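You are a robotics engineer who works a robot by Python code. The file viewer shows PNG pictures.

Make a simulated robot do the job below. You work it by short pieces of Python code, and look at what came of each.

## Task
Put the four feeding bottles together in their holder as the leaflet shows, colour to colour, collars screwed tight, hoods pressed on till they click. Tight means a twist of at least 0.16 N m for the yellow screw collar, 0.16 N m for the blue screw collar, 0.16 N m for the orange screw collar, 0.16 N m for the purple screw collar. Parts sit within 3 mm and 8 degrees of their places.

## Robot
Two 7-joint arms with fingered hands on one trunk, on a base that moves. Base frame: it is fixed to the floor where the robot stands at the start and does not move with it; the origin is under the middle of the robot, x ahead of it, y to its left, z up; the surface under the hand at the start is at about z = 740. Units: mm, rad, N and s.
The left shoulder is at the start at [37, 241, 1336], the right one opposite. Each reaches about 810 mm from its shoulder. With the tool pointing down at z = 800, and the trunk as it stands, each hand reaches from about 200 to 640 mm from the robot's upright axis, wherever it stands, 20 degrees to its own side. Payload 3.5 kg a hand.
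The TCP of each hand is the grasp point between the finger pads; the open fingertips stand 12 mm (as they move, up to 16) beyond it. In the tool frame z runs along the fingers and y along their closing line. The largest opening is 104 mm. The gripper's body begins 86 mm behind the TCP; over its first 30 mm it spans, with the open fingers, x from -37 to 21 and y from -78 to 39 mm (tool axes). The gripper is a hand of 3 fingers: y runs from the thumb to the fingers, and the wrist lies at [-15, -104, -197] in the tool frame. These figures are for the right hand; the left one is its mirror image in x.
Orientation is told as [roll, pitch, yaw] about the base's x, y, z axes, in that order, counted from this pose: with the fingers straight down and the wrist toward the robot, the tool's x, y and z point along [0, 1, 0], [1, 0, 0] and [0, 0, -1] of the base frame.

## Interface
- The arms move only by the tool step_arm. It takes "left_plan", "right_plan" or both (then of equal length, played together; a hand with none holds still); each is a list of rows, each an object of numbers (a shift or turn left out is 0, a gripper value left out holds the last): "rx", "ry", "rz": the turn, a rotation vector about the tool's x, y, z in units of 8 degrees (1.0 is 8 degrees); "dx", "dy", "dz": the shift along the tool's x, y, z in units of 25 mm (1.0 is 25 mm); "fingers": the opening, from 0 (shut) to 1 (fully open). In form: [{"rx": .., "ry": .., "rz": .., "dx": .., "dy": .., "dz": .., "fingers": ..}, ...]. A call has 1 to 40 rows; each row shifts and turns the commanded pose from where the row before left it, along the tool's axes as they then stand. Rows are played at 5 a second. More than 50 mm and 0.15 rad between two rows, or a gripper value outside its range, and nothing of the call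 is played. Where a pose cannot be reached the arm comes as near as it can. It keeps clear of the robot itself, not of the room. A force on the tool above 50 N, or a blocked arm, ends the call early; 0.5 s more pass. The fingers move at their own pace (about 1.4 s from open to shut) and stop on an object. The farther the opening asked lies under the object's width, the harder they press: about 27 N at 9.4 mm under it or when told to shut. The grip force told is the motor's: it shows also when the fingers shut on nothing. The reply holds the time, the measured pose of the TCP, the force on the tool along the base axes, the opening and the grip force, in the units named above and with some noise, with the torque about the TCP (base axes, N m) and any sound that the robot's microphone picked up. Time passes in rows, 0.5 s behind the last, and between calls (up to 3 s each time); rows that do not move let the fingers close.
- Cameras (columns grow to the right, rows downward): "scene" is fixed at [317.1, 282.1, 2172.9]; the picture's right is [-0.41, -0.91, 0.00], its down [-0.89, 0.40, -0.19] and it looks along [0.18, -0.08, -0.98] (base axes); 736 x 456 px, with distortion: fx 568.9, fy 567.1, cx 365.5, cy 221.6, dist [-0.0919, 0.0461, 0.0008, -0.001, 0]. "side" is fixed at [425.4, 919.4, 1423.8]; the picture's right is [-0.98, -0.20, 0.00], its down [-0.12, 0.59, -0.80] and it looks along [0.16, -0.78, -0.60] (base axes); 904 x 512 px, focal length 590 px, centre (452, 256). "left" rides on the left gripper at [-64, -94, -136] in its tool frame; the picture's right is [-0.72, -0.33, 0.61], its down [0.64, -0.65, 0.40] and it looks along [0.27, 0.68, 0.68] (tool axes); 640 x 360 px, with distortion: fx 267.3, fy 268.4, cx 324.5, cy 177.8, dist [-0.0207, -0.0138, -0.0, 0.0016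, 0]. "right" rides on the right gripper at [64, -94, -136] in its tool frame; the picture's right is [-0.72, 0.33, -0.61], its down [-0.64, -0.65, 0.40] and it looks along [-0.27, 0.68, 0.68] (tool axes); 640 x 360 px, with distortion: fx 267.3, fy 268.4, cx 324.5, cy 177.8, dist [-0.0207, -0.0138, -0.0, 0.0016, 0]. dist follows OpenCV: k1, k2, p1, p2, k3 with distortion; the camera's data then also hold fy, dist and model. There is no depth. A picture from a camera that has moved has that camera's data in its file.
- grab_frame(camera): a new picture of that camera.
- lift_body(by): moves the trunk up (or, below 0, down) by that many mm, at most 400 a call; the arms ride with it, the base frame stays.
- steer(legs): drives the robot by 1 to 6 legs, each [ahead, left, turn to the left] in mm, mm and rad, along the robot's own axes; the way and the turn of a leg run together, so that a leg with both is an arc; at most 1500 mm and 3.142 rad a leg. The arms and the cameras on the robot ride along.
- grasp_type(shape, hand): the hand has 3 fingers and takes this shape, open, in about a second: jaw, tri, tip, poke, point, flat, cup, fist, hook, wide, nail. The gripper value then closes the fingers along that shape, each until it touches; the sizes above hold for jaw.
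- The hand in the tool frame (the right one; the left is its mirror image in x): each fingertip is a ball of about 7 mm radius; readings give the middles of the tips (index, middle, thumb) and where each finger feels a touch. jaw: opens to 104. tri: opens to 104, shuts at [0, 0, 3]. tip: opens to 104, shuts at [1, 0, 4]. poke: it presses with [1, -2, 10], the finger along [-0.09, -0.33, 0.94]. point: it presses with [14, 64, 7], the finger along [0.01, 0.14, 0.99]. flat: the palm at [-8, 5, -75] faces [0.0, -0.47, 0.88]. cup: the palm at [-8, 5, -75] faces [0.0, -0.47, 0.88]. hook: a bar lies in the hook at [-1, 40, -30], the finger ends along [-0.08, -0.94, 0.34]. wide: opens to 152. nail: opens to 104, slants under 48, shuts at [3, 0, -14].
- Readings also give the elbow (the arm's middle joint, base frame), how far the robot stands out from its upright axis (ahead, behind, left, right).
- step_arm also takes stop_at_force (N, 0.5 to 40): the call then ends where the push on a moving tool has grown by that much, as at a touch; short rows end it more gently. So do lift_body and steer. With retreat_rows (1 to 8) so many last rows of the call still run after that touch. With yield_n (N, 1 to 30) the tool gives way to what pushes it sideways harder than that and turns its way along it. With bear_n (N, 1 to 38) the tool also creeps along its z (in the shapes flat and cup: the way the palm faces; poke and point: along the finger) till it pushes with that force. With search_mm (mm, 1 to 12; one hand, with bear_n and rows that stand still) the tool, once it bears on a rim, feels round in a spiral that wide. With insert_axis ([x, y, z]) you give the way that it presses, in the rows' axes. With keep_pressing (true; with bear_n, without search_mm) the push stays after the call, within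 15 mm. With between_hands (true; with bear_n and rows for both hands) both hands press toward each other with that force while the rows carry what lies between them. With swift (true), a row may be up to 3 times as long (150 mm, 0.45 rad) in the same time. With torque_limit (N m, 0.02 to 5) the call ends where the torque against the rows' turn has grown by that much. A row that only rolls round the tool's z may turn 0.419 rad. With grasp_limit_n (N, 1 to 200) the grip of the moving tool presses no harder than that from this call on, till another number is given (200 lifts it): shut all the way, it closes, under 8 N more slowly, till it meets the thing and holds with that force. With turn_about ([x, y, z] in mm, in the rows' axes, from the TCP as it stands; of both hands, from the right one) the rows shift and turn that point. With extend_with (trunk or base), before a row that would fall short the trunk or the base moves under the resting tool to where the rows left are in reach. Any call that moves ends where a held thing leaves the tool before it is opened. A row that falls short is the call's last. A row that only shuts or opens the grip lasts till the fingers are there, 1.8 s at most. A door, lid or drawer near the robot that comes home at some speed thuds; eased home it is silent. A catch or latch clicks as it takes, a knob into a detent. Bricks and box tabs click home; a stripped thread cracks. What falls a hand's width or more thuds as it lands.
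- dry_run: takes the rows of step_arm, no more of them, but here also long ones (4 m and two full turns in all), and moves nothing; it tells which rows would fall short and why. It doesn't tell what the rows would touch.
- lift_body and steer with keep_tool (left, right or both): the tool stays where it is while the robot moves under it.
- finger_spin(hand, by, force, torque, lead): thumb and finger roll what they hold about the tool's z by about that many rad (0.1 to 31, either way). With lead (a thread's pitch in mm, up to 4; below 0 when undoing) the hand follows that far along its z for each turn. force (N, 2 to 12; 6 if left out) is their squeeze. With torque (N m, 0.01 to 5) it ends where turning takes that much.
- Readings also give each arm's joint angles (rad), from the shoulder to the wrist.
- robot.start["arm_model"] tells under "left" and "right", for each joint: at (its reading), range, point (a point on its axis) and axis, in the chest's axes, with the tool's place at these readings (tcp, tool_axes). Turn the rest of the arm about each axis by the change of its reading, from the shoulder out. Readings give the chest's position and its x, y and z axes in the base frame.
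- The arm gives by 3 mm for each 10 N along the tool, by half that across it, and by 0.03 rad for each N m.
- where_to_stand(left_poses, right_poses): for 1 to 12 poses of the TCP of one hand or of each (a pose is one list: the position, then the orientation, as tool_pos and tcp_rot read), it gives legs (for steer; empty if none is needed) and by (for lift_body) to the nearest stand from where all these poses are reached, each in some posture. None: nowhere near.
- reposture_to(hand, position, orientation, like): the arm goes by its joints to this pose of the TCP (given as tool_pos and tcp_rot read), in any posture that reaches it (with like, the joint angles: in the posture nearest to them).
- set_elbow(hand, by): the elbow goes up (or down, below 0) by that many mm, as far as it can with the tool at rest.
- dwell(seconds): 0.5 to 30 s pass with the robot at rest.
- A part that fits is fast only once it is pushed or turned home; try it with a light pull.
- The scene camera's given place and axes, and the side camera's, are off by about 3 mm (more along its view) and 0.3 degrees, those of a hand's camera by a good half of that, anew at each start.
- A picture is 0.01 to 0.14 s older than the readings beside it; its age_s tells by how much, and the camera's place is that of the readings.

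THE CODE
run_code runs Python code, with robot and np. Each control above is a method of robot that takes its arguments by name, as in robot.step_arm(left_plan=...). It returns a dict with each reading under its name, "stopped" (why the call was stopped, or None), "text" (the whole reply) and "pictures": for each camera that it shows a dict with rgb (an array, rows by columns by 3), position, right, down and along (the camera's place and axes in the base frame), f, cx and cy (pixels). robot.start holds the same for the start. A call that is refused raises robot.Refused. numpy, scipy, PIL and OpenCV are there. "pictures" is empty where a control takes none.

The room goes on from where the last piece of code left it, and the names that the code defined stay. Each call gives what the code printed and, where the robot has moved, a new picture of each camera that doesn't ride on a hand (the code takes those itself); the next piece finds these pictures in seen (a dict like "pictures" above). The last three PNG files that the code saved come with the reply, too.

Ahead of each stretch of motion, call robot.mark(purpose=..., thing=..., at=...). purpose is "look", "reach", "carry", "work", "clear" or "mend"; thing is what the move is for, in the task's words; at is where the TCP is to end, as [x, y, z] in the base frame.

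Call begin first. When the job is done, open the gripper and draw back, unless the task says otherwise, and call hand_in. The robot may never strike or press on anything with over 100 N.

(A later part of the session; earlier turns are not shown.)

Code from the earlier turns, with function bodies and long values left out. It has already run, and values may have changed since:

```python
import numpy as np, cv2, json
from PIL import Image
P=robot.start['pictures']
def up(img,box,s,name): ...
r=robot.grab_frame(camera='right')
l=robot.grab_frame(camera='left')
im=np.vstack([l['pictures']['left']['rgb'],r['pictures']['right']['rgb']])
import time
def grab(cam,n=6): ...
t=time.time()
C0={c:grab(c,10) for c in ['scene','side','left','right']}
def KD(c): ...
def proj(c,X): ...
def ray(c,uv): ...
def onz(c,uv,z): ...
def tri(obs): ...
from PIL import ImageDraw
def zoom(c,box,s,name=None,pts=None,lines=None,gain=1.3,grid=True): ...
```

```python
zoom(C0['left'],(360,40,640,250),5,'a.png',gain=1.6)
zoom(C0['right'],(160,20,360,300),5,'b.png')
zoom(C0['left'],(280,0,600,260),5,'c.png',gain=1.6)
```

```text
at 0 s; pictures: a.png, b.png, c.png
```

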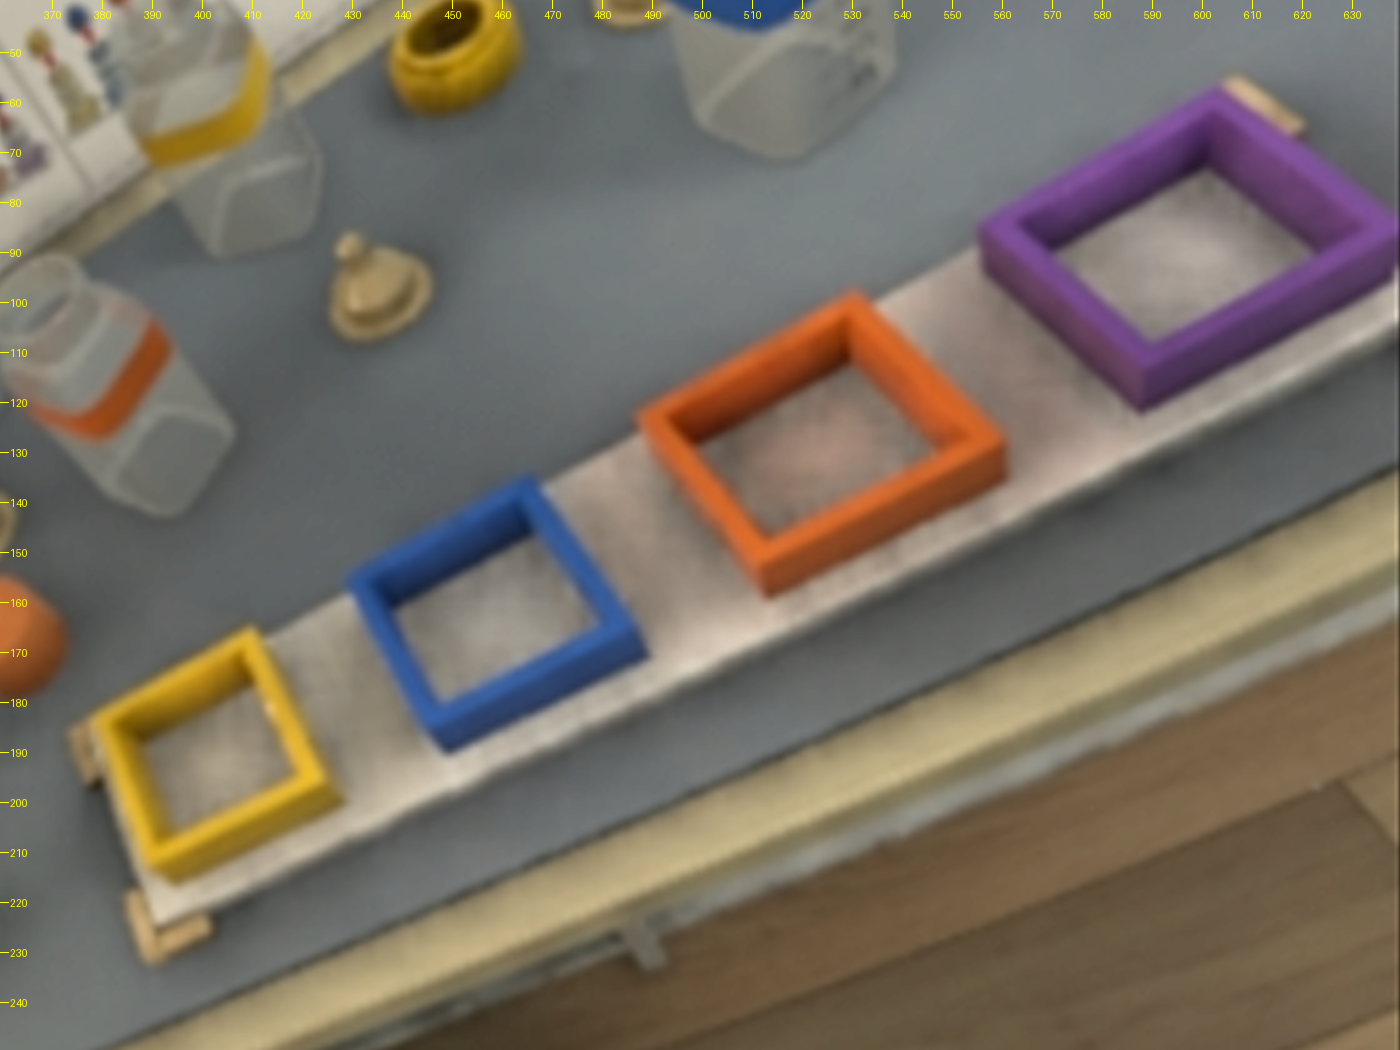

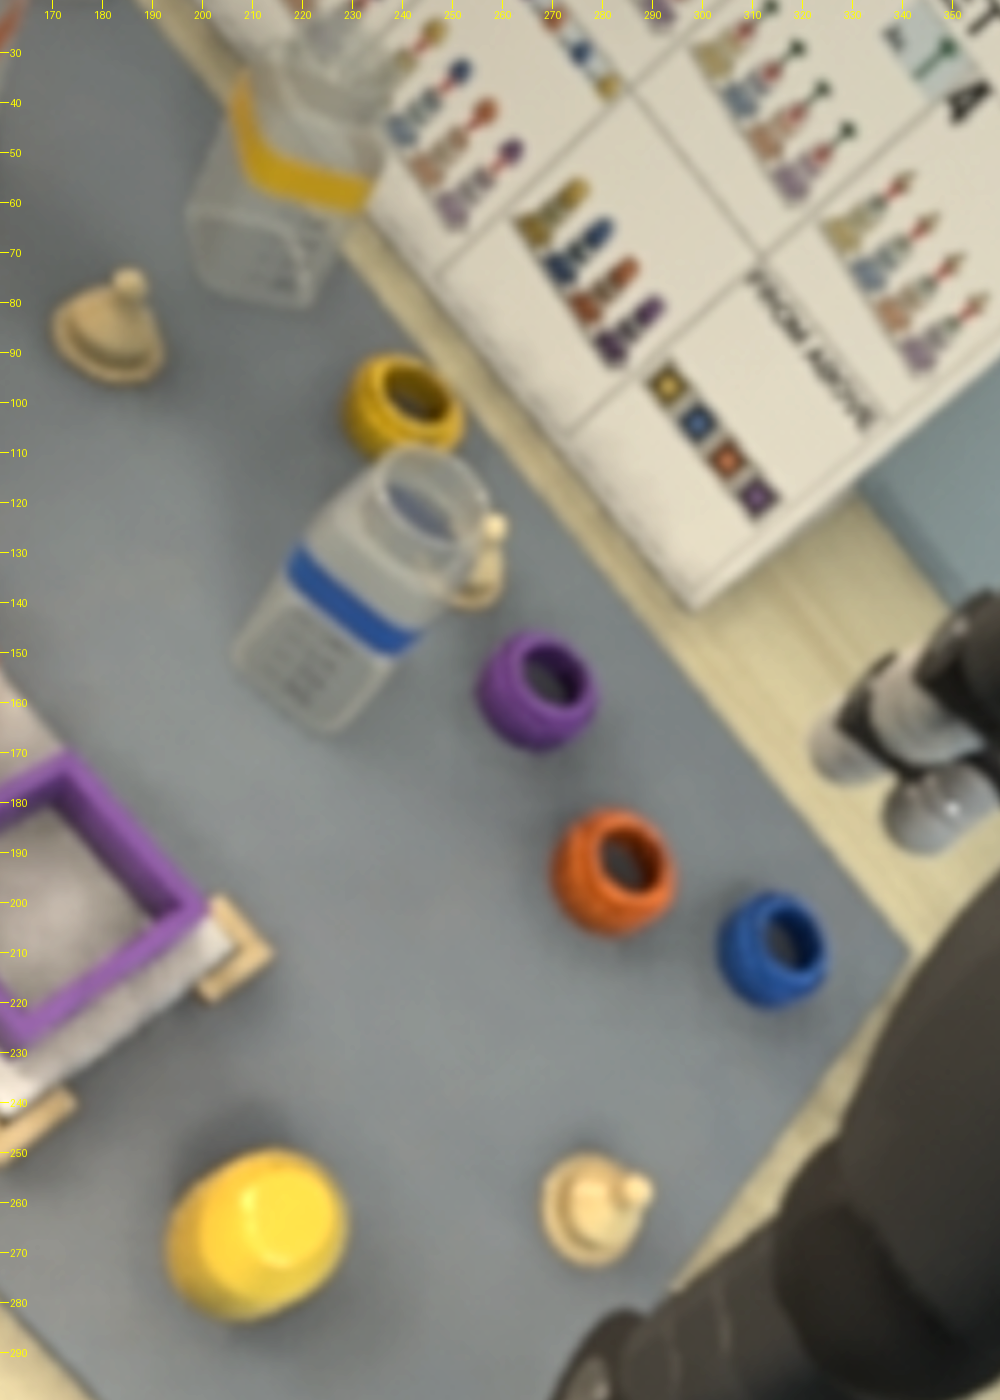

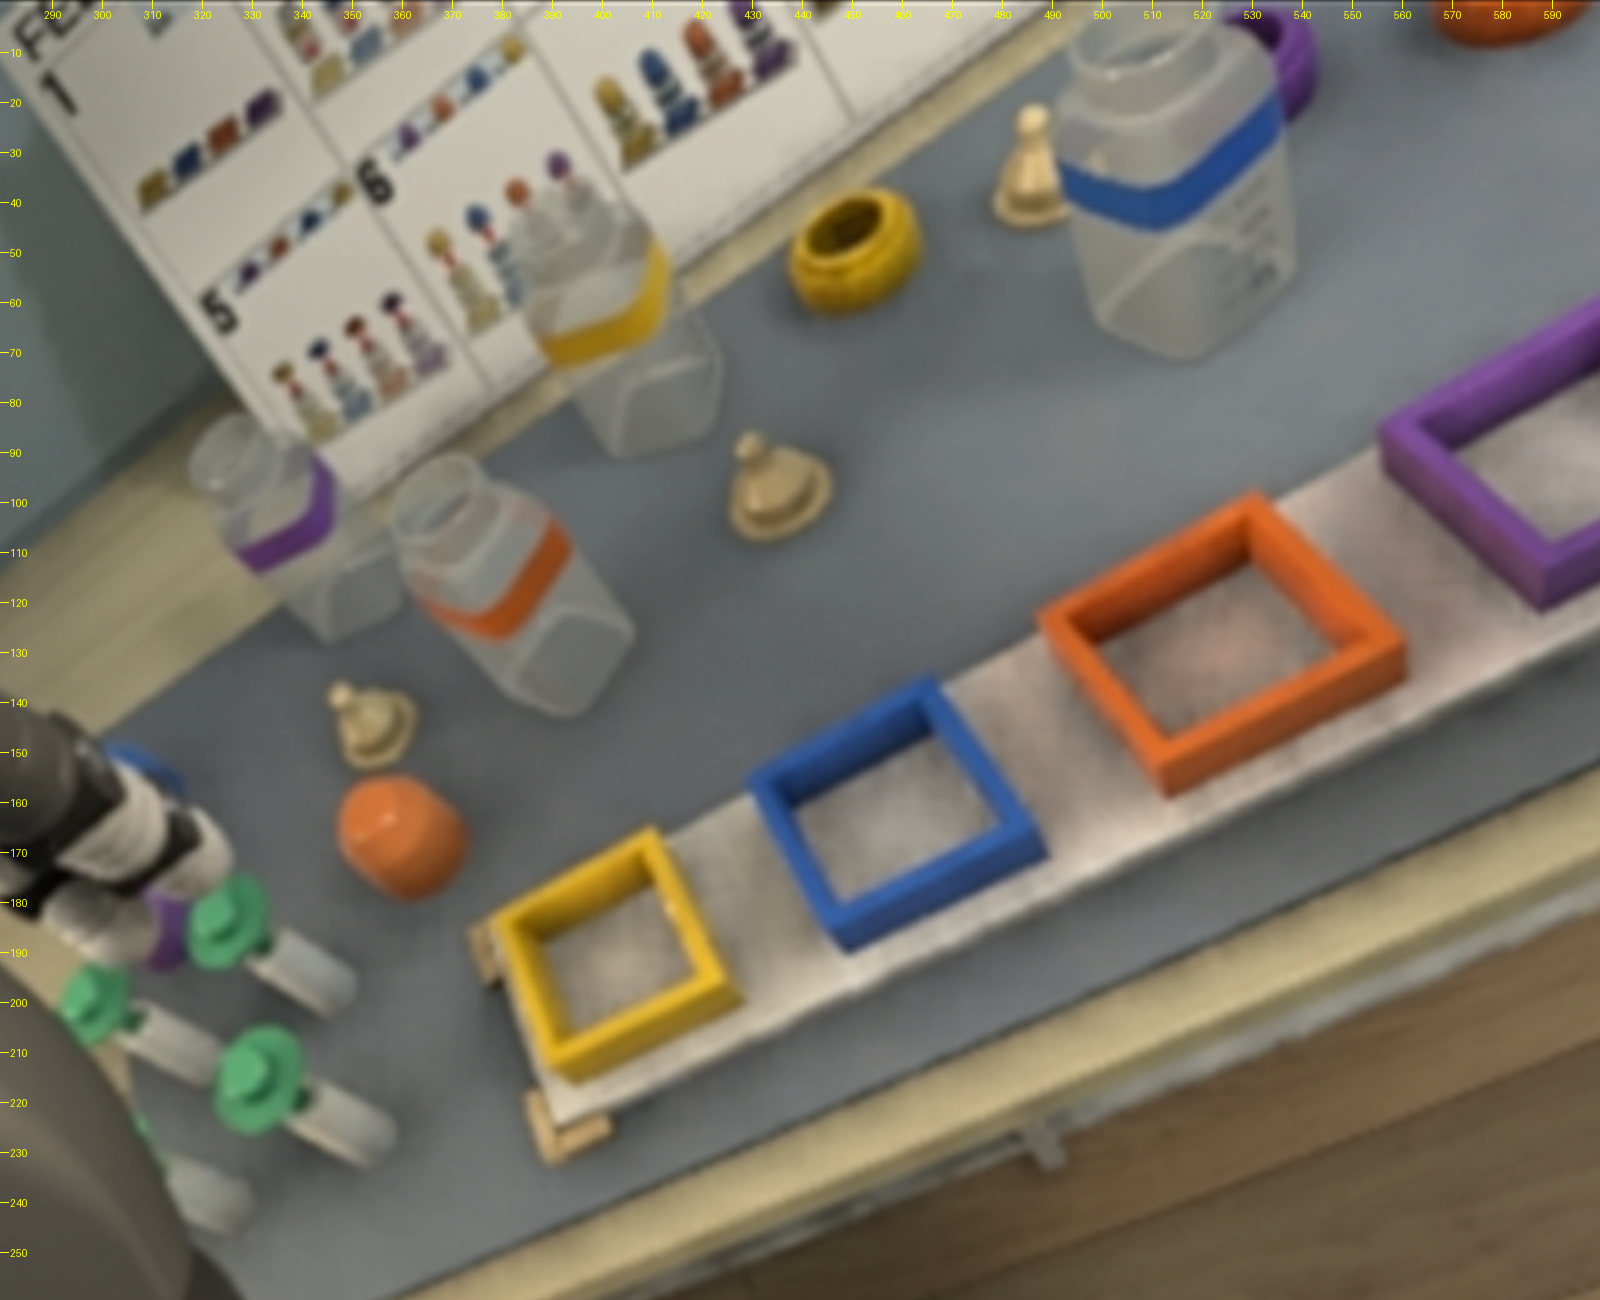

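```python
from scipy.optimize import least_squares
from scipy.spatial.transform import Rotation as Rot
def uz(box,s,X,Y): return ((X+0.5)/s-0.5+box[0],(Y+0.5)/s-0.5+box[1])
obs=[]
def add(cam,box,s,d):
    for k,v in d.items(): obs.append((cam,k,uz(box,s,*v)))
add('side',(395,215),7,{'0FL':(154,990),'0FR':(297,783),'0NR':(584,877),'0NL':(456,1097),'1FL':(364,686),'1FR':(484,507),'1NR':(754,583),'1NL':(645,767),'2FL':(541,418),'2FR':(647,265),'2NR':(898,333),'2NL':(803,488),'3FL':(694,196),'3FR':(787,61),'3NR':(1022,117),'3NL':(941,252),
 '0FLb':(157,1073),'0NLb':(454,1170),'1FLb':(367,757),'1NLb':(641,845),'2FLb':(542,490),'2NLb':(799,565),'3FLb':(694,262),'3NLb':(936,327)})
add('scene',(285,195),8,{'0FL':(127,347),'0FR':(349,305),'0NR':(391,524),'0NL':(168,570),'1FL':(462,281),'1FR':(681,236),'1NR':(724,457),'1NL':(505,503),'2FL':(792,214),'2FR':(1011,171),'2NR':(1057,389),'2NL':(836,437),'3FL':(1115,150),'3FR':(1335,105),'3NR':(1385,322),'3NL':(1165,368)})
add('right',(0,0),5,{'0NL':(12,133),'0FL':(241,79),'0FR':(364,241),'0NR':(116,292),'1NL':(186,390),'1FL':(432,331),'1FR':(575,499),'1NR':(333,574),'2NL':(415,675),'2FL':(649,590),'2FR':(795,758),'2NR':(579,862),'3NL':(657,968),'3FL':(873,849),'3FR':(1010,1008),'3NR':(821,1145),'0NRb':(125,347),'0FRb':(362,293),'1NRb':(338,617),'1FRb':(568,541),'2NRb':(575,892)})
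add('left',(360,40),5,{'0FL':(92,717),'0FR':(253,625),'0NR':(330,778),'0NL':(158,868),'1FL':(346,580),'1FR':(530,473),'1NR':(637,625),'1NL':(439,730),'2FL':(636,413),'2FR':(857,288),'2NR':(1006,438),'2NL':(762,567),'3FL':(977,230),'3FR':(1217,85),'3NL':(1142,372),'3NLb':(1142,412),'2NLb':(770,598),'1NLb':(448,753),'1NRb':(650,656),'2NRb':(1006,478)})
# teat tip balls
add('side',(300,150),5,{'t1':(451,589),'t2':(486,333),'t3':(1065,144),'t0':(87,956),'mFR':(641,66),'mNR':(1437,243)})
add('side',(170,290),4,{'mFL':(-3,521)})
add('scene',(190,90),4,{'mFL':(53,260),'mFR':(1255,28),'mNL':(146,839),'t1':(667,330),'t2':(875,187),'t0':(348,373)})
add('right',(160,20),5,{'t1':(128,283),'t2':(494,526),'t3':(637,1190),'mFR':(913,951)})
add('left',(280,0),5,{'t0':(342,696),'t1':(751,446),'t2':(1034,120)})
from collections import defaultdict
g=defaultdict(list)
for c,k,uv in obs: g[k].append((C0[c],uv))
for k in g:
    if len(g[k])>1:
        X,r=tri(g[k]); print(k,X.round(1),r)
def adj(c,d):
    c=dict(c); R=Rot.from_rotvec(d[3:6]).as_matrix()
    for a in ['right','down','along']: c[a]=R@np.array(c[a])
    c['position']=np.array(c['position'])+d[:3]; return c
cams=['scene','side','left','right']
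free=['t0','t1','t2','t3','mFR','mFL']
def hp(h,k):
    x,y,a,pitch,w,zt,zb=h; i=int(k[0])
    u=np.array([np.cos(a),np.sin(a)]); v=np.array([-np.sin(a),np.cos(a)])
    p=np.array([x,y])+v*(1.5-i)*pitch+u*w/2*(1 if k[1]=='F' else -1)+v*w/2*(1 if k[2]=='L' else -1)
    return np.array([p[0],p[1],zb if k.endswith('b') else zt])
def res(p):
    r=[];cc={c:adj(C0[c],p[7+6*i:13+6*i]) for i,c in enumerate(cams)}
    for c,k,uv in obs:
        if k[0] in '0123': X=hp(p[:7],k)
        elif k in free: X=p[31+3*free.index(k):][:3]
        else: continue
        r+=list((proj(cc[c],X)[0]-uv)/0.4)
    for i,c in enumerate(cams):
        s=1 if i<2 else 0.6
        r+=list(p[7+6*i:10+6*i]/(2.5*s))+list(p[10+6*i:13+6*i]/(0.004*s))
    return np.array(r)
p0=np.r_[[480,200,-0.2,100,65,770,750],np.zeros(24),np.concatenate([tri(g[k])[0] for k in free])]
S=least_squares(res,p0,x_scale='jac'); p=S.x
print(p[:7].round(3)); print(p[7:31].reshape(4,6).round(4)); print(p[31:].reshape(-1,3).round(1)); print(np.sqrt(np.mean(S.fun**2)))
print(np.sqrt(np.diag(np.linalg.inv(S.jac.T@S.jac)))[:7])
```

```text
0FL [595.5 339.8 785.8] [3.0, 7.5, 4.5, 2.3]
0FR [580.4 272.  785.3] [3.2, 7.6, 4.8, 1.7]
0NR [512.7 287.1 785.1] [3.9, 7.0, 5.0, 0.8]
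0NL [527.3 354.  784.2] [4.0, 5.8, 5.2, 1.1]
1FL [572.5 237.2 783.5] [2.9, 7.9, 5.1, 2.2]
1FR [558.  170.  783.9] [2.5, 8.4, 5.1, 2.5]
1NR [490.  185.5 784.8] [2.8, 7.2, 4.3, 2.3]
1NL [504.3 251.3 784.5] [3.9, 5.8, 4.8, 1.7]
2FL [550.1 134.9 783.9] [2.3, 7.7, 5.1, 2.4]
2FR [534.9  67.2 783.8] [1.8, 7.9, 5.2, 2.3]
2NR [467.5  82.8 783.6] [2.3, 7.2, 4.4, 2.6]
2NL [481.8 150.4 784.7] [3.6, 6.1, 4.0, 2.4]
3FL [527.8  32.3 780.2] [1.6, 6.2, 3.9, 3.2]
3FR [512.3 -35.2 781.8] [1.0, 7.7, 5.7, 2.2]
3NR [444.  -20.6 783.1] [3.1, 5.9, 5.9]
3NL [459.   48.1 782.7] [3.5, 5.9, 5.0, 3.1]
1NLb [507.4 253.3 759.2] [0.3, 0.3]
2NLb [484.  151.  759.3] [1.1, 1.1]
3NLb [460.8  48.4 758.8] [1.1, 1.1]
1NRb [488.3 188.5 764.9] [0.4, 0.4]
2NRb [466.1  86.6 764. ] [0.4, 0.4]
t1 [694.3 145.1 784.3] [2.3, 8.3, 5.5, 1.9]
t2 [728.6 -17.1 781.9] [1.6, 7.7, 5.7, 1.8]
t3 [ 523.1 -210.9  781.5] [1.0, 1.0]
t0 [754.1 337.  780.2] [0.9, 4.8, 4.3]
mFR [ 738.5 -311.5  743.9] [0.5, 5.9, 5.9]
mFL [923.8 484.4 732.8] [1.2, 1.2]
[ 5.19544e+02  1.61219e+02 -2.23000e-01  1.04974e+02  6.90140e+01
  7.82097e+02  7.59527e+02]
[[ 9.3510e-01  1.5012e+00 -1.2647e+00  4.7000e-03  1.1000e-03  9.0000e-04]
 [-3.0518e+00  6.9680e-01  4.8500e-02  6.0000e-04 -2.4000e-03 -1.6000e-03]
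 [-9.1510e-01  4.5880e-01  2.3785e+00 -9.0000e-04  2.0000e-03 -6.0000e-04]
 [ 1.6771e+00 -1.2501e+00 -1.9407e+00 -3.0000e-03  9.0000e-04 -2.4000e-03]]
[[ 751.   340.6  783.3]
 [ 693.7  146.1  783.2]
 [ 726.7  -15.6  782.4]
 [ 521.7 -212.9  780.7]
 [ 734.6 -306.   746.8]
 [ 916.3  490.9  743.6]]
0.9778610910828651
[1.28607289e+00 1.14964507e+00 1.53002674e-03 2.60793869e-01
 2.00954315e-01 1.75007138e+00 1.81192431e+00]
at 0 s; pictures: none, as the robot has not moved
```

```python
def grab(cam,n=6):
    acc=[];ps=[]
    for i in range(n):
        p=robot.grab_frame(camera=cam)['pictures'][cam]; acc.append(p['rgb'].astype(np.float32)); ps.append(p)
    p=dict(p); p['rgb']=np.clip(np.mean(acc,0)+.5,0,255).astype(np.uint8)
    for a in ['position','right','down','along']: p[a]=np.mean([q[a] for q in ps],0)
    p['sd']=np.std([q['position'] for q in ps],0); p['name']=cam
    return p
for c in ['left','right']:
    C0[c]=grab(c,10); print(C0[c]['position'],C0[c]['sd'],C0[c]['along'])
C0['scene']['name']='scene';C0['side']['name']='side'
S=least_squares(res,p0,x_scale='jac'); p=S.x
print(p[:7].round(3)); print(p[7:31].reshape(4,6).round(4)); print(np.sqrt(np.mean(S.fun**2)))
H=p[:7].copy()
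CC={c:adj(C0[c],p[7+6*i:13+6*i]) for i,c in enumerate(cams)}
sc=lambda X,Y:(CC['scene'],uz((190,90),4,X,Y))
sa=lambda X,Y:(CC['side'],uz((170,290),4,X,Y))
sb=lambda X,Y:(CC['side'],uz((300,150),5,X,Y))
rb=lambda X,Y:(CC['right'],uz((160,20),5,X,Y))
lc=lambda X,Y:(CC['left'],uz((280,0),5,X,Y))
for k,o in {'neck orange':[sc(491,343),sb(303,578),lc(437,490)],'neck blue':[sc(927,278),sb(700,191),rb(435,503)],'neck yellow':[sc(603,160),sb(179,353)],'neck purple':[sc(324,189),lc(225,452)],
 'col yellow':[sc(759,176),sb(343,432),rb(414,391),lc(843,225)],'col purple':[sc(979,198),rb(553,675)],'col orange':[sc(1113,220),rb(633,860)],'col blue':[sc(1209,140),sb(746,108),rb(793,940)],
 'hood yellow':[sc(1203,517),rb(290,1215)],'hood orange':[sc(368,489),sa(769,250),lc(372,815)],'hood purple':[sc(134,472),sa(434,502)],'hood blue':[sc(116,345),sa(226,417)],
 'v0':[sc(272,561),sa(772,314),lc(213,917)],'v1':[sc(293,682),sa(973,391),lc(246,1075)],'v2':[sc(149,586),sa(645,484),lc(82,1000)],'v3':[sc(168,707),sa(857,570)],
 's0':[sc(300,586),sa(790,488)],'s1':[sc(318,700),sa(982,560)]}.items():
    X,r=tri(o); print(k,X.round(1),r)
```

```text
[ 279.2  271.2 1206.5] [5.68434189e-14 5.68434189e-14 0.00000000e+00] [ 0.6847  0.2672 -0.6781]
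[ 302.7  -33.5 1219.3] [5.68434189e-14 0.00000000e+00 2.27373675e-13] [ 0.684  -0.2675 -0.6786]
[ 5.19544e+02  1.61219e+02 -2.23000e-01  1.04974e+02  6.90140e+01
  7.82097e+02  7.59527e+02]
[[ 9.3510e-01  1.5013e+00 -1.2647e+00  4.7000e-03  1.1000e-03  9.0000e-04]
 [-3.0518e+00  6.9670e-01  4.8500e-02  6.0000e-04 -2.4000e-03 -1.6000e-03]
 [-9.1510e-01  4.5870e-01  2.3785e+00 -9.0000e-04  2.0000e-03 -6.0000e-04]
 [ 1.6771e+00 -1.2500e+00 -1.9408e+00 -3.0000e-03  9.0000e-04 -2.4000e-03]]
0.9778610910632677
neck orange [705.5 251.6 868.5] [1.4, 1.8, 1.2]
neck blue [ 6.361e+02 -6.000e-01  8.661e+02] [1.3, 0.5, 1.1]
neck yellow [783.7 145.6 870.4] [0.3, 0.3]
neck purple [838.1 306.3 867.2] [0.1, 0.1]
col yellow [766.1  48.8 773.7] [1.2, 0.5, 1.4, 0.6]
col purple [695.4 -75.8 770.7] [0.7, 0.7]
col orange [ 646.8 -149.5  769.8] [0.2, 0.2]
col blue [ 668.4 -231.4  772. ] [1.5, 1.3, 0.2]
hood yellow [ 446.  -111.5  781. ] [0.5, 0.5]
hood orange [673.5 357.7 791.7] [1.0, 0.6, 1.3]
hood purple [744.7 486.9 792.9] [0.1, 0.1]
hood blue [827.8 467.8 792.5] [1.1, 1.1]
v0 [645.  425.4 838.1] [1.2, 0.1, 1.2]
v1 [572.7 442.  836.4] [1.2, 0.3, 1.0]
v2 [661.6 498.3 837. ] [0.7, 0.2, 0.9]
v3 [589.5 514.5 836.1] [0.4, 0.4]
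s0 [646.8 424.1 746. ] [1.1, 1.1]
s1 [573.3 441.2 747.7] [0.3, 0.3]
at 0 s; pictures: none, as the robot has not moved
```

```python
from scipy.ndimage import map_coordinates
from scipy.spatial import ConvexHull
def circ(x,y,z,r,n=48,a0=0,a1=2*np.pi):
    t=np.linspace(a0,a1,n,endpoint=abs(a1-a0-2*np.pi)>1e-6); return np.stack([x+r*np.cos(t),y+r*np.sin(t),np.full(n,z)],1)
def rsq(x,y,z,w,rc,a,n=6,m=6):
    P=[]
    for k in range(4):
        c=np.array([np.cos(np.pi/4+k*np.pi/2),np.sin(np.pi/4+k*np.pi/2)])*np.sqrt(2)*(w/2-rc)
        t=np.linspace(k*np.pi/2,(k+1)*np.pi/2,n); arc=c+rc*np.stack([np.cos(t),np.sin(t)],1); P+=list(arc)
        d=np.array([np.cos((k+2)*np.pi/2),np.sin((k+2)*np.pi/2)])
        P+=[arc[-1]+d*(w-2*rc)*j/m for j in range(1,m)]
    P=np.array(P)@np.array([[np.cos(a),np.sin(a)],[-np.sin(a),np.cos(a)]])+[x,y]
    return np.c_[P,np.full(len(P),z)]
def close(L): return np.vstack([L,L[:1]])
def contour_samples(c,parts,step=1.5):
    # parts: list of (kind,pts3d); kind 'hull','loop','line'. returns (part,i,j,t) samples
    out=[]
    for pi,(kind,X) in enumerate(parts):
        uv=proj(c,X)
        if kind=='hull':
            v=list(ConvexHull(uv).vertices); segs=list(zip(v,v[1:]+v[:1]))
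        elif kind=='loop': v=list(range(len(X))); segs=list(zip(v,v[1:]+v[:1]))
        else: v=list(range(len(X))); segs=list(zip(v[:-1],v[1:]))
        acc=step/2
        for i,j in segs:
            L=np.linalg.norm(uv[j]-uv[i])
            while acc<L: out.append((pi,i,j,acc/L)); acc+=step
            acc-=L
    return out
def samp_uv(c,parts,S):
    off=np.cumsum([0]+[len(X) for k,X in parts]); allX=np.vstack([X for k,X in parts])
    S=np.array(S); i=(off[S[:,0].astype(int)]+S[:,1]).astype(int); j=(off[S[:,0].astype(int)]+S[:,2]).astype(int); t=S[:,3:4]
    X=allX[i]*(1-t)+allX[j]*t; uv=proj(c,X); d=proj(c,X+(allX[j]-allX[i])*0.01)-uv; d/=np.linalg.norm(d,axis=1)[:,None]+1e-12
    return uv,np.stack([d[:,1],-d[:,0]],1)
def edge_search(c,uv,n,rad=2.5,thr=3.0):
    if '_f' not in c: c['_f']=cv2.GaussianBlur(c['rgb'].astype(np.float32),(0,0),0.5)
    img=c['_f']; s=np.arange(-rad-0.5,rad+0.51,0.25)
    Q=uv[:,None,:]+s[None,:,None]*n[:,None,:]
    V=np.stack([map_coordinates(img[:,:,k],[Q[...,1],Q[...,0]],order=3 if False else 1,mode='nearest') for k in range(3)],-1)
    G=np.linalg.norm(V[:,4:]-V[:,:-4],axis=2); sm=s[2:-2]
    Gw=G*np.exp(-0.5*(sm/(rad*1.0))**2)
    k=Gw.argmax(1); off=np.zeros(len(uv)); ok=np.zeros(len(uv),bool)
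    for a in range(len(uv)):
        kk=k[a]
        while 0<kk<len(sm)-1 and G[a,kk+1]>G[a,kk]: kk+=1
        while 0<kk<len(sm)-1 and G[a,kk-1]>G[a,kk]: kk-=1
        if kk<=0 or kk>=len(sm)-1 or G[a,kk]<thr: continue
        lo,hi=max(0,kk-3),min(len(sm),kk+4); w=np.clip(G[a,lo:hi]-0.6*G[a,kk],0,None)
        off[a]=(w*sm[lo:hi]).sum()/w.sum(); ok[a]=True
    h,w=img.shape[:2]; ok&=(uv[:,0]>2)&(uv[:,0]<w-3)&(uv[:,1]>2)&(uv[:,1]<h-3)
    return uv+off[:,None]*n,ok
def fit(model,p0,views,sig,iters=(3,2.5,2,1.5),verbose=True,mask=None):
    # model(p,c)->parts ; sig: prior sd on p
    p=np.array(p0,float); p0=p.copy(); sig=np.array(sig,float)
    for rad in iters:
        D=[]
        for c in views:
            parts=model(p,c); S=contour_samples(c,parts); uv,n=samp_uv(c,parts,S); q,ok=edge_search(c,uv,n,rad)
            if mask is not None: ok&=mask(c,uv)
            if ok.sum(): D.append((c,[s for s,o in zip(S,ok) if o],q[ok],n[ok]))
        def r(p):
            out=[((samp_uv(c,model(p,c),S)[0]-q)*n).sum(1)/0.4 for c,S,q,n in D]
            out=np.concatenate(out); out=np.sign(out)*np.sqrt(np.log1p(out**2))
            return np.r_[out,(p-p0)/sig]
        s=least_squares(r,p,x_scale=np.minimum(sig,1.0)); p=s.x
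    if verbose: print(np.round(p,2),'n',len(s.fun),'rms',np.sqrt(np.mean(s.fun**2)).round(2))
    return p
def outline(c,parts):
    L=[]
    for kind,X in parts:
        uv=proj(c,X)
        if kind=='hull': L.append(close(uv[ConvexHull(uv).vertices]))
        elif kind=='loop': L.append(close(uv))
        else: L.append(uv)
    return L
def tile(c,parts,size=360,half=None,gain=1.4,draw=True):
    L=outline(c,parts); A=np.vstack(L); m=(A.min(0)+A.max(0))/2; h=half or int(np.ceil((A.max(0)-A.min(0)).max()/2*1.3+3))
    x0,y0=int(m[0]-h),int(m[1]-h); im=zoom(c,(x0,y0,x0+2*h,y0+2*h),size/(2*h),lines=L if draw else None,gain=gain,grid=False)
    return im.resize((size,size))
def sheet(ims,cols,name):
    w,h=ims[0].size; rows=(len(ims)+cols-1)//cols; S=Image.new('RGB',(w*cols,h*rows))
    for i,im in enumerate(ims): S.paste(im,((i%cols)*w,(i//cols)*h))
    S.save(name)
def vis_arc(c,X,ctr):
    # keep the points of a closed ring whose outward normal faces the camera
    n=np.roll(X,-1,0)-np.roll(X,1,0); n=np.stack([n[:,1],-n[:,0]],1); n/=np.linalg.norm(n,axis=1)[:,None]
    v=c['position'][:2]-X[:,:2]; v/=np.linalg.norm(v,axis=1)[:,None]
    return (n*v).sum(1)
ZM=746.
def bottle_parts(x,y,a,sh,c,keep):
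    w,rc,z1,z2,zt,rn,zb=sh
    parts=[('loop',circ(x,y,zt,rn))]
    for z in (z1,z2,zb): parts.append(('line',rsq(x,y,z,w,rc,a)[keep]))
    return parts
def keep_idx(c,x,y,a):
    X=rsq(x,y,800,48,7,a); f=vis_arc(c,X,None)>0.15; k=np.where(f&~np.roll(f,1))[0][0]
    return [(k+i)%len(X) for i in range(f.sum())]
B0={'orange':(705.5,251.6,0.25),'blue':(636.1,-0.6,0.05),'yellow':(783.7,145.6,-0.65),'purple':(838.1,306.3,-0.5)}
sh=[48,7,812,827,868,18,746]
ims=[]
for k,(x,y,a) in B0.items():
    for cn in cams:
        c=CC[cn]; ims.append(tile(c,bottle_parts(x,y,a,sh,c,keep_idx(c,x,y,a))))
sheet(ims,4,'a.png')
```

```text
at 0 s; pictures: a.png
```

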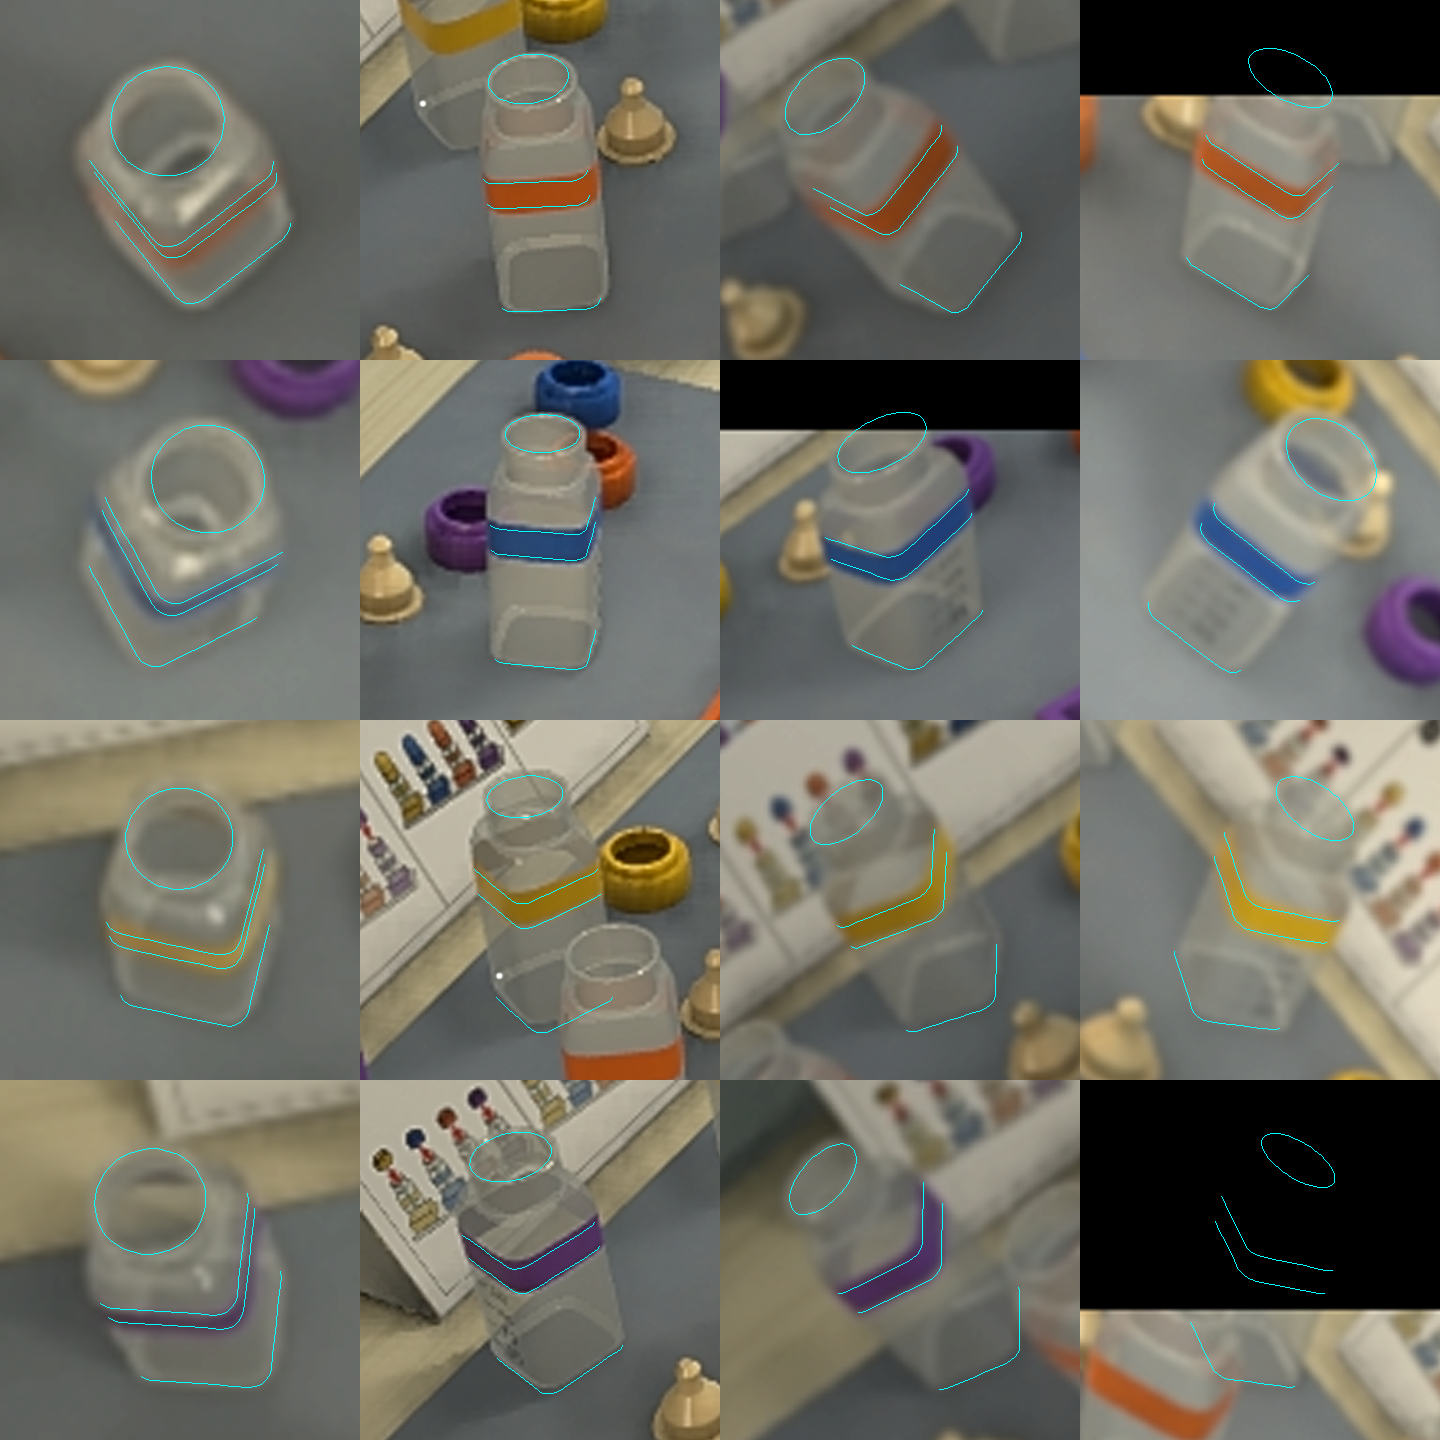

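```python
def bottle_parts(x,y,a,sh,c,keep):
    w,rc,z1,z2,zt,rn,zb,wb=sh
    parts=[('loop',circ(x,y,zt,rn))]
    for z,ww in ((z1,w),(z2,w),(zb,wb)): parts.append(('line',rsq(x,y,z,ww,rc,a)[keep]))
    return parts
sh0=[52,9,813,829,868,19.5,746,50]
BF={};ims=[]
for k,(x,y,a) in B0.items():
    vs=[CC[n] for n in cams if not(n=='right' and k=='purple')]
    kp={c['name']:keep_idx(c,x,y,a) for c in CC.values()}
    m=lambda p,c:bottle_parts(p[0],p[1],p[2],p[3:],c,kp[c['name']])
    print(k,end=' '); BF[k]=fit(m,[x,y,a]+sh0,vs,[3,3,.2,3,2,3,3,3,1,2,2],iters=(2.5,2,1.5))
    ims+=[tile(CC[n],m(BF[k],CC[n])) for n in cams]
sheet(ims,4,'a.png')
def collar_parts(x,y,z0,sh):
    R,h1,h2,Rt,h,rh=sh
    return [('hull',np.vstack([circ(x,y,z0+1,R-0.5),circ(x,y,z0+h1,R),circ(x,y,z0+h2,R),circ(x,y,z0+h,Rt)])),('loop',circ(x,y,z0+h,rh))]
COL0={'yellow':(766.1,48.8),'purple':(695.4,-75.8),'orange':(646.8,-149.5),'blue':(668.4,-231.4)}
CF={};ims=[]
for k,(x,y) in COL0.items():
    vs=[CC[n] for n in (['scene','side','right','left'] if k=='yellow' else ['scene','side','right'])]
    m=lambda p,c:collar_parts(p[0],p[1],p[2],p[3:])
    print(k,end=' '); CF[k]=fit(m,[x,y,746,24,3,19,19,26,15],vs,[3,3,2,2,1,2,2,2,2],iters=(2.5,2,1.5))
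    ims+=[tile(CC[n],m(CF[k],CC[n])) for n in cams]
sheet(ims,4,'b.png')
def hood_parts(x,y,z0,sh):
    R,h1,R1,Rt,h=sh
    return [('hull',np.vstack([circ(x,y,z0,R),circ(x,y,z0+h1,R1),circ(x,y,z0+h,Rt)]))]
HO0={'yellow':(446,-111.5),'orange':(673.5,357.7),'purple':(744.7,486.9),'blue':(827.8,467.8)}
HF={};ims=[]
for k,(x,y) in HO0.items():
    vs=[CC[n] for n in {'yellow':['scene','side','right'],'orange':['scene','side','left','right']}.get(k,['scene','side'])]
    m=lambda p,c:hood_parts(p[0],p[1],p[2],p[3:])
    print(k,end=' '); HF[k]=fit(m,[x,y,746,24.5,30,22,16,47],vs,[4,4,2,2,3,2,2,3],iters=(3,2.5,2,1.5))
    ims+=[tile(CC[n],m(HF[k],CC[n])) for n in cams]
sheet(ims,4,'c.png')
```

```text
orange [7.0409e+02 2.5319e+02 3.5000e-01 5.1360e+01 1.1690e+01 8.1259e+02
 8.3201e+02 8.6997e+02 1.9470e+01 7.5010e+02 5.1650e+01] n 418 rms 0.77
blue [6.3640e+02 1.3400e+00 4.0000e-02 5.2260e+01 1.2560e+01 8.1280e+02
 8.3188e+02 8.6985e+02 1.9390e+01 7.4993e+02 5.2230e+01] n 408 rms 0.67
yellow [ 7.8398e+02  1.4343e+02 -7.4000e-01  5.2790e+01  1.2360e+01  8.1396e+02
  8.3273e+02  8.6801e+02  2.1290e+01  7.5009e+02  5.1400e+01] n 413 rms 0.78
purple [ 8.3768e+02  3.0636e+02 -4.9000e-01  5.2200e+01  1.2110e+01  8.1373e+02
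  8.3316e+02  8.7090e+02  1.9650e+01  7.5142e+02  5.2360e+01] n 317 rms 0.67
yellow [766.58  48.29 745.6   24.96   3.62  20.91  15.95  27.17  15.36] n 285 rms 0.61
purple [694.24 -75.59 745.27  25.12   3.08  19.39  15.91  27.8   15.38] n 200 rms 0.62
orange [ 644.43 -147.87  745.14   25.14    3.48   20.92   16.55   27.12   15.14] n 205 rms 0.64
blue [ 668.58 -230.87  745.48   25.42    2.93   19.51   16.07   27.26   15.4 ] n 209 rms 0.61
yellow [ 442.76 -110.42  746.45   24.02   26.98   23.19   13.95   48.69] n 172 rms 0.69
orange [675.59 357.82 745.87  23.38  32.44  22.83  15.11  45.51] n 213 rms 0.77
purple [747.69 487.74 746.31  23.92  31.89  22.74  14.76  44.64] n 130 rms 0.61
blue [830.73 469.46 747.95  24.23  29.62  22.65  14.98  43.85] n 131 rms 0.61
at 0 s; pictures: a.png, b.png, c.png
```

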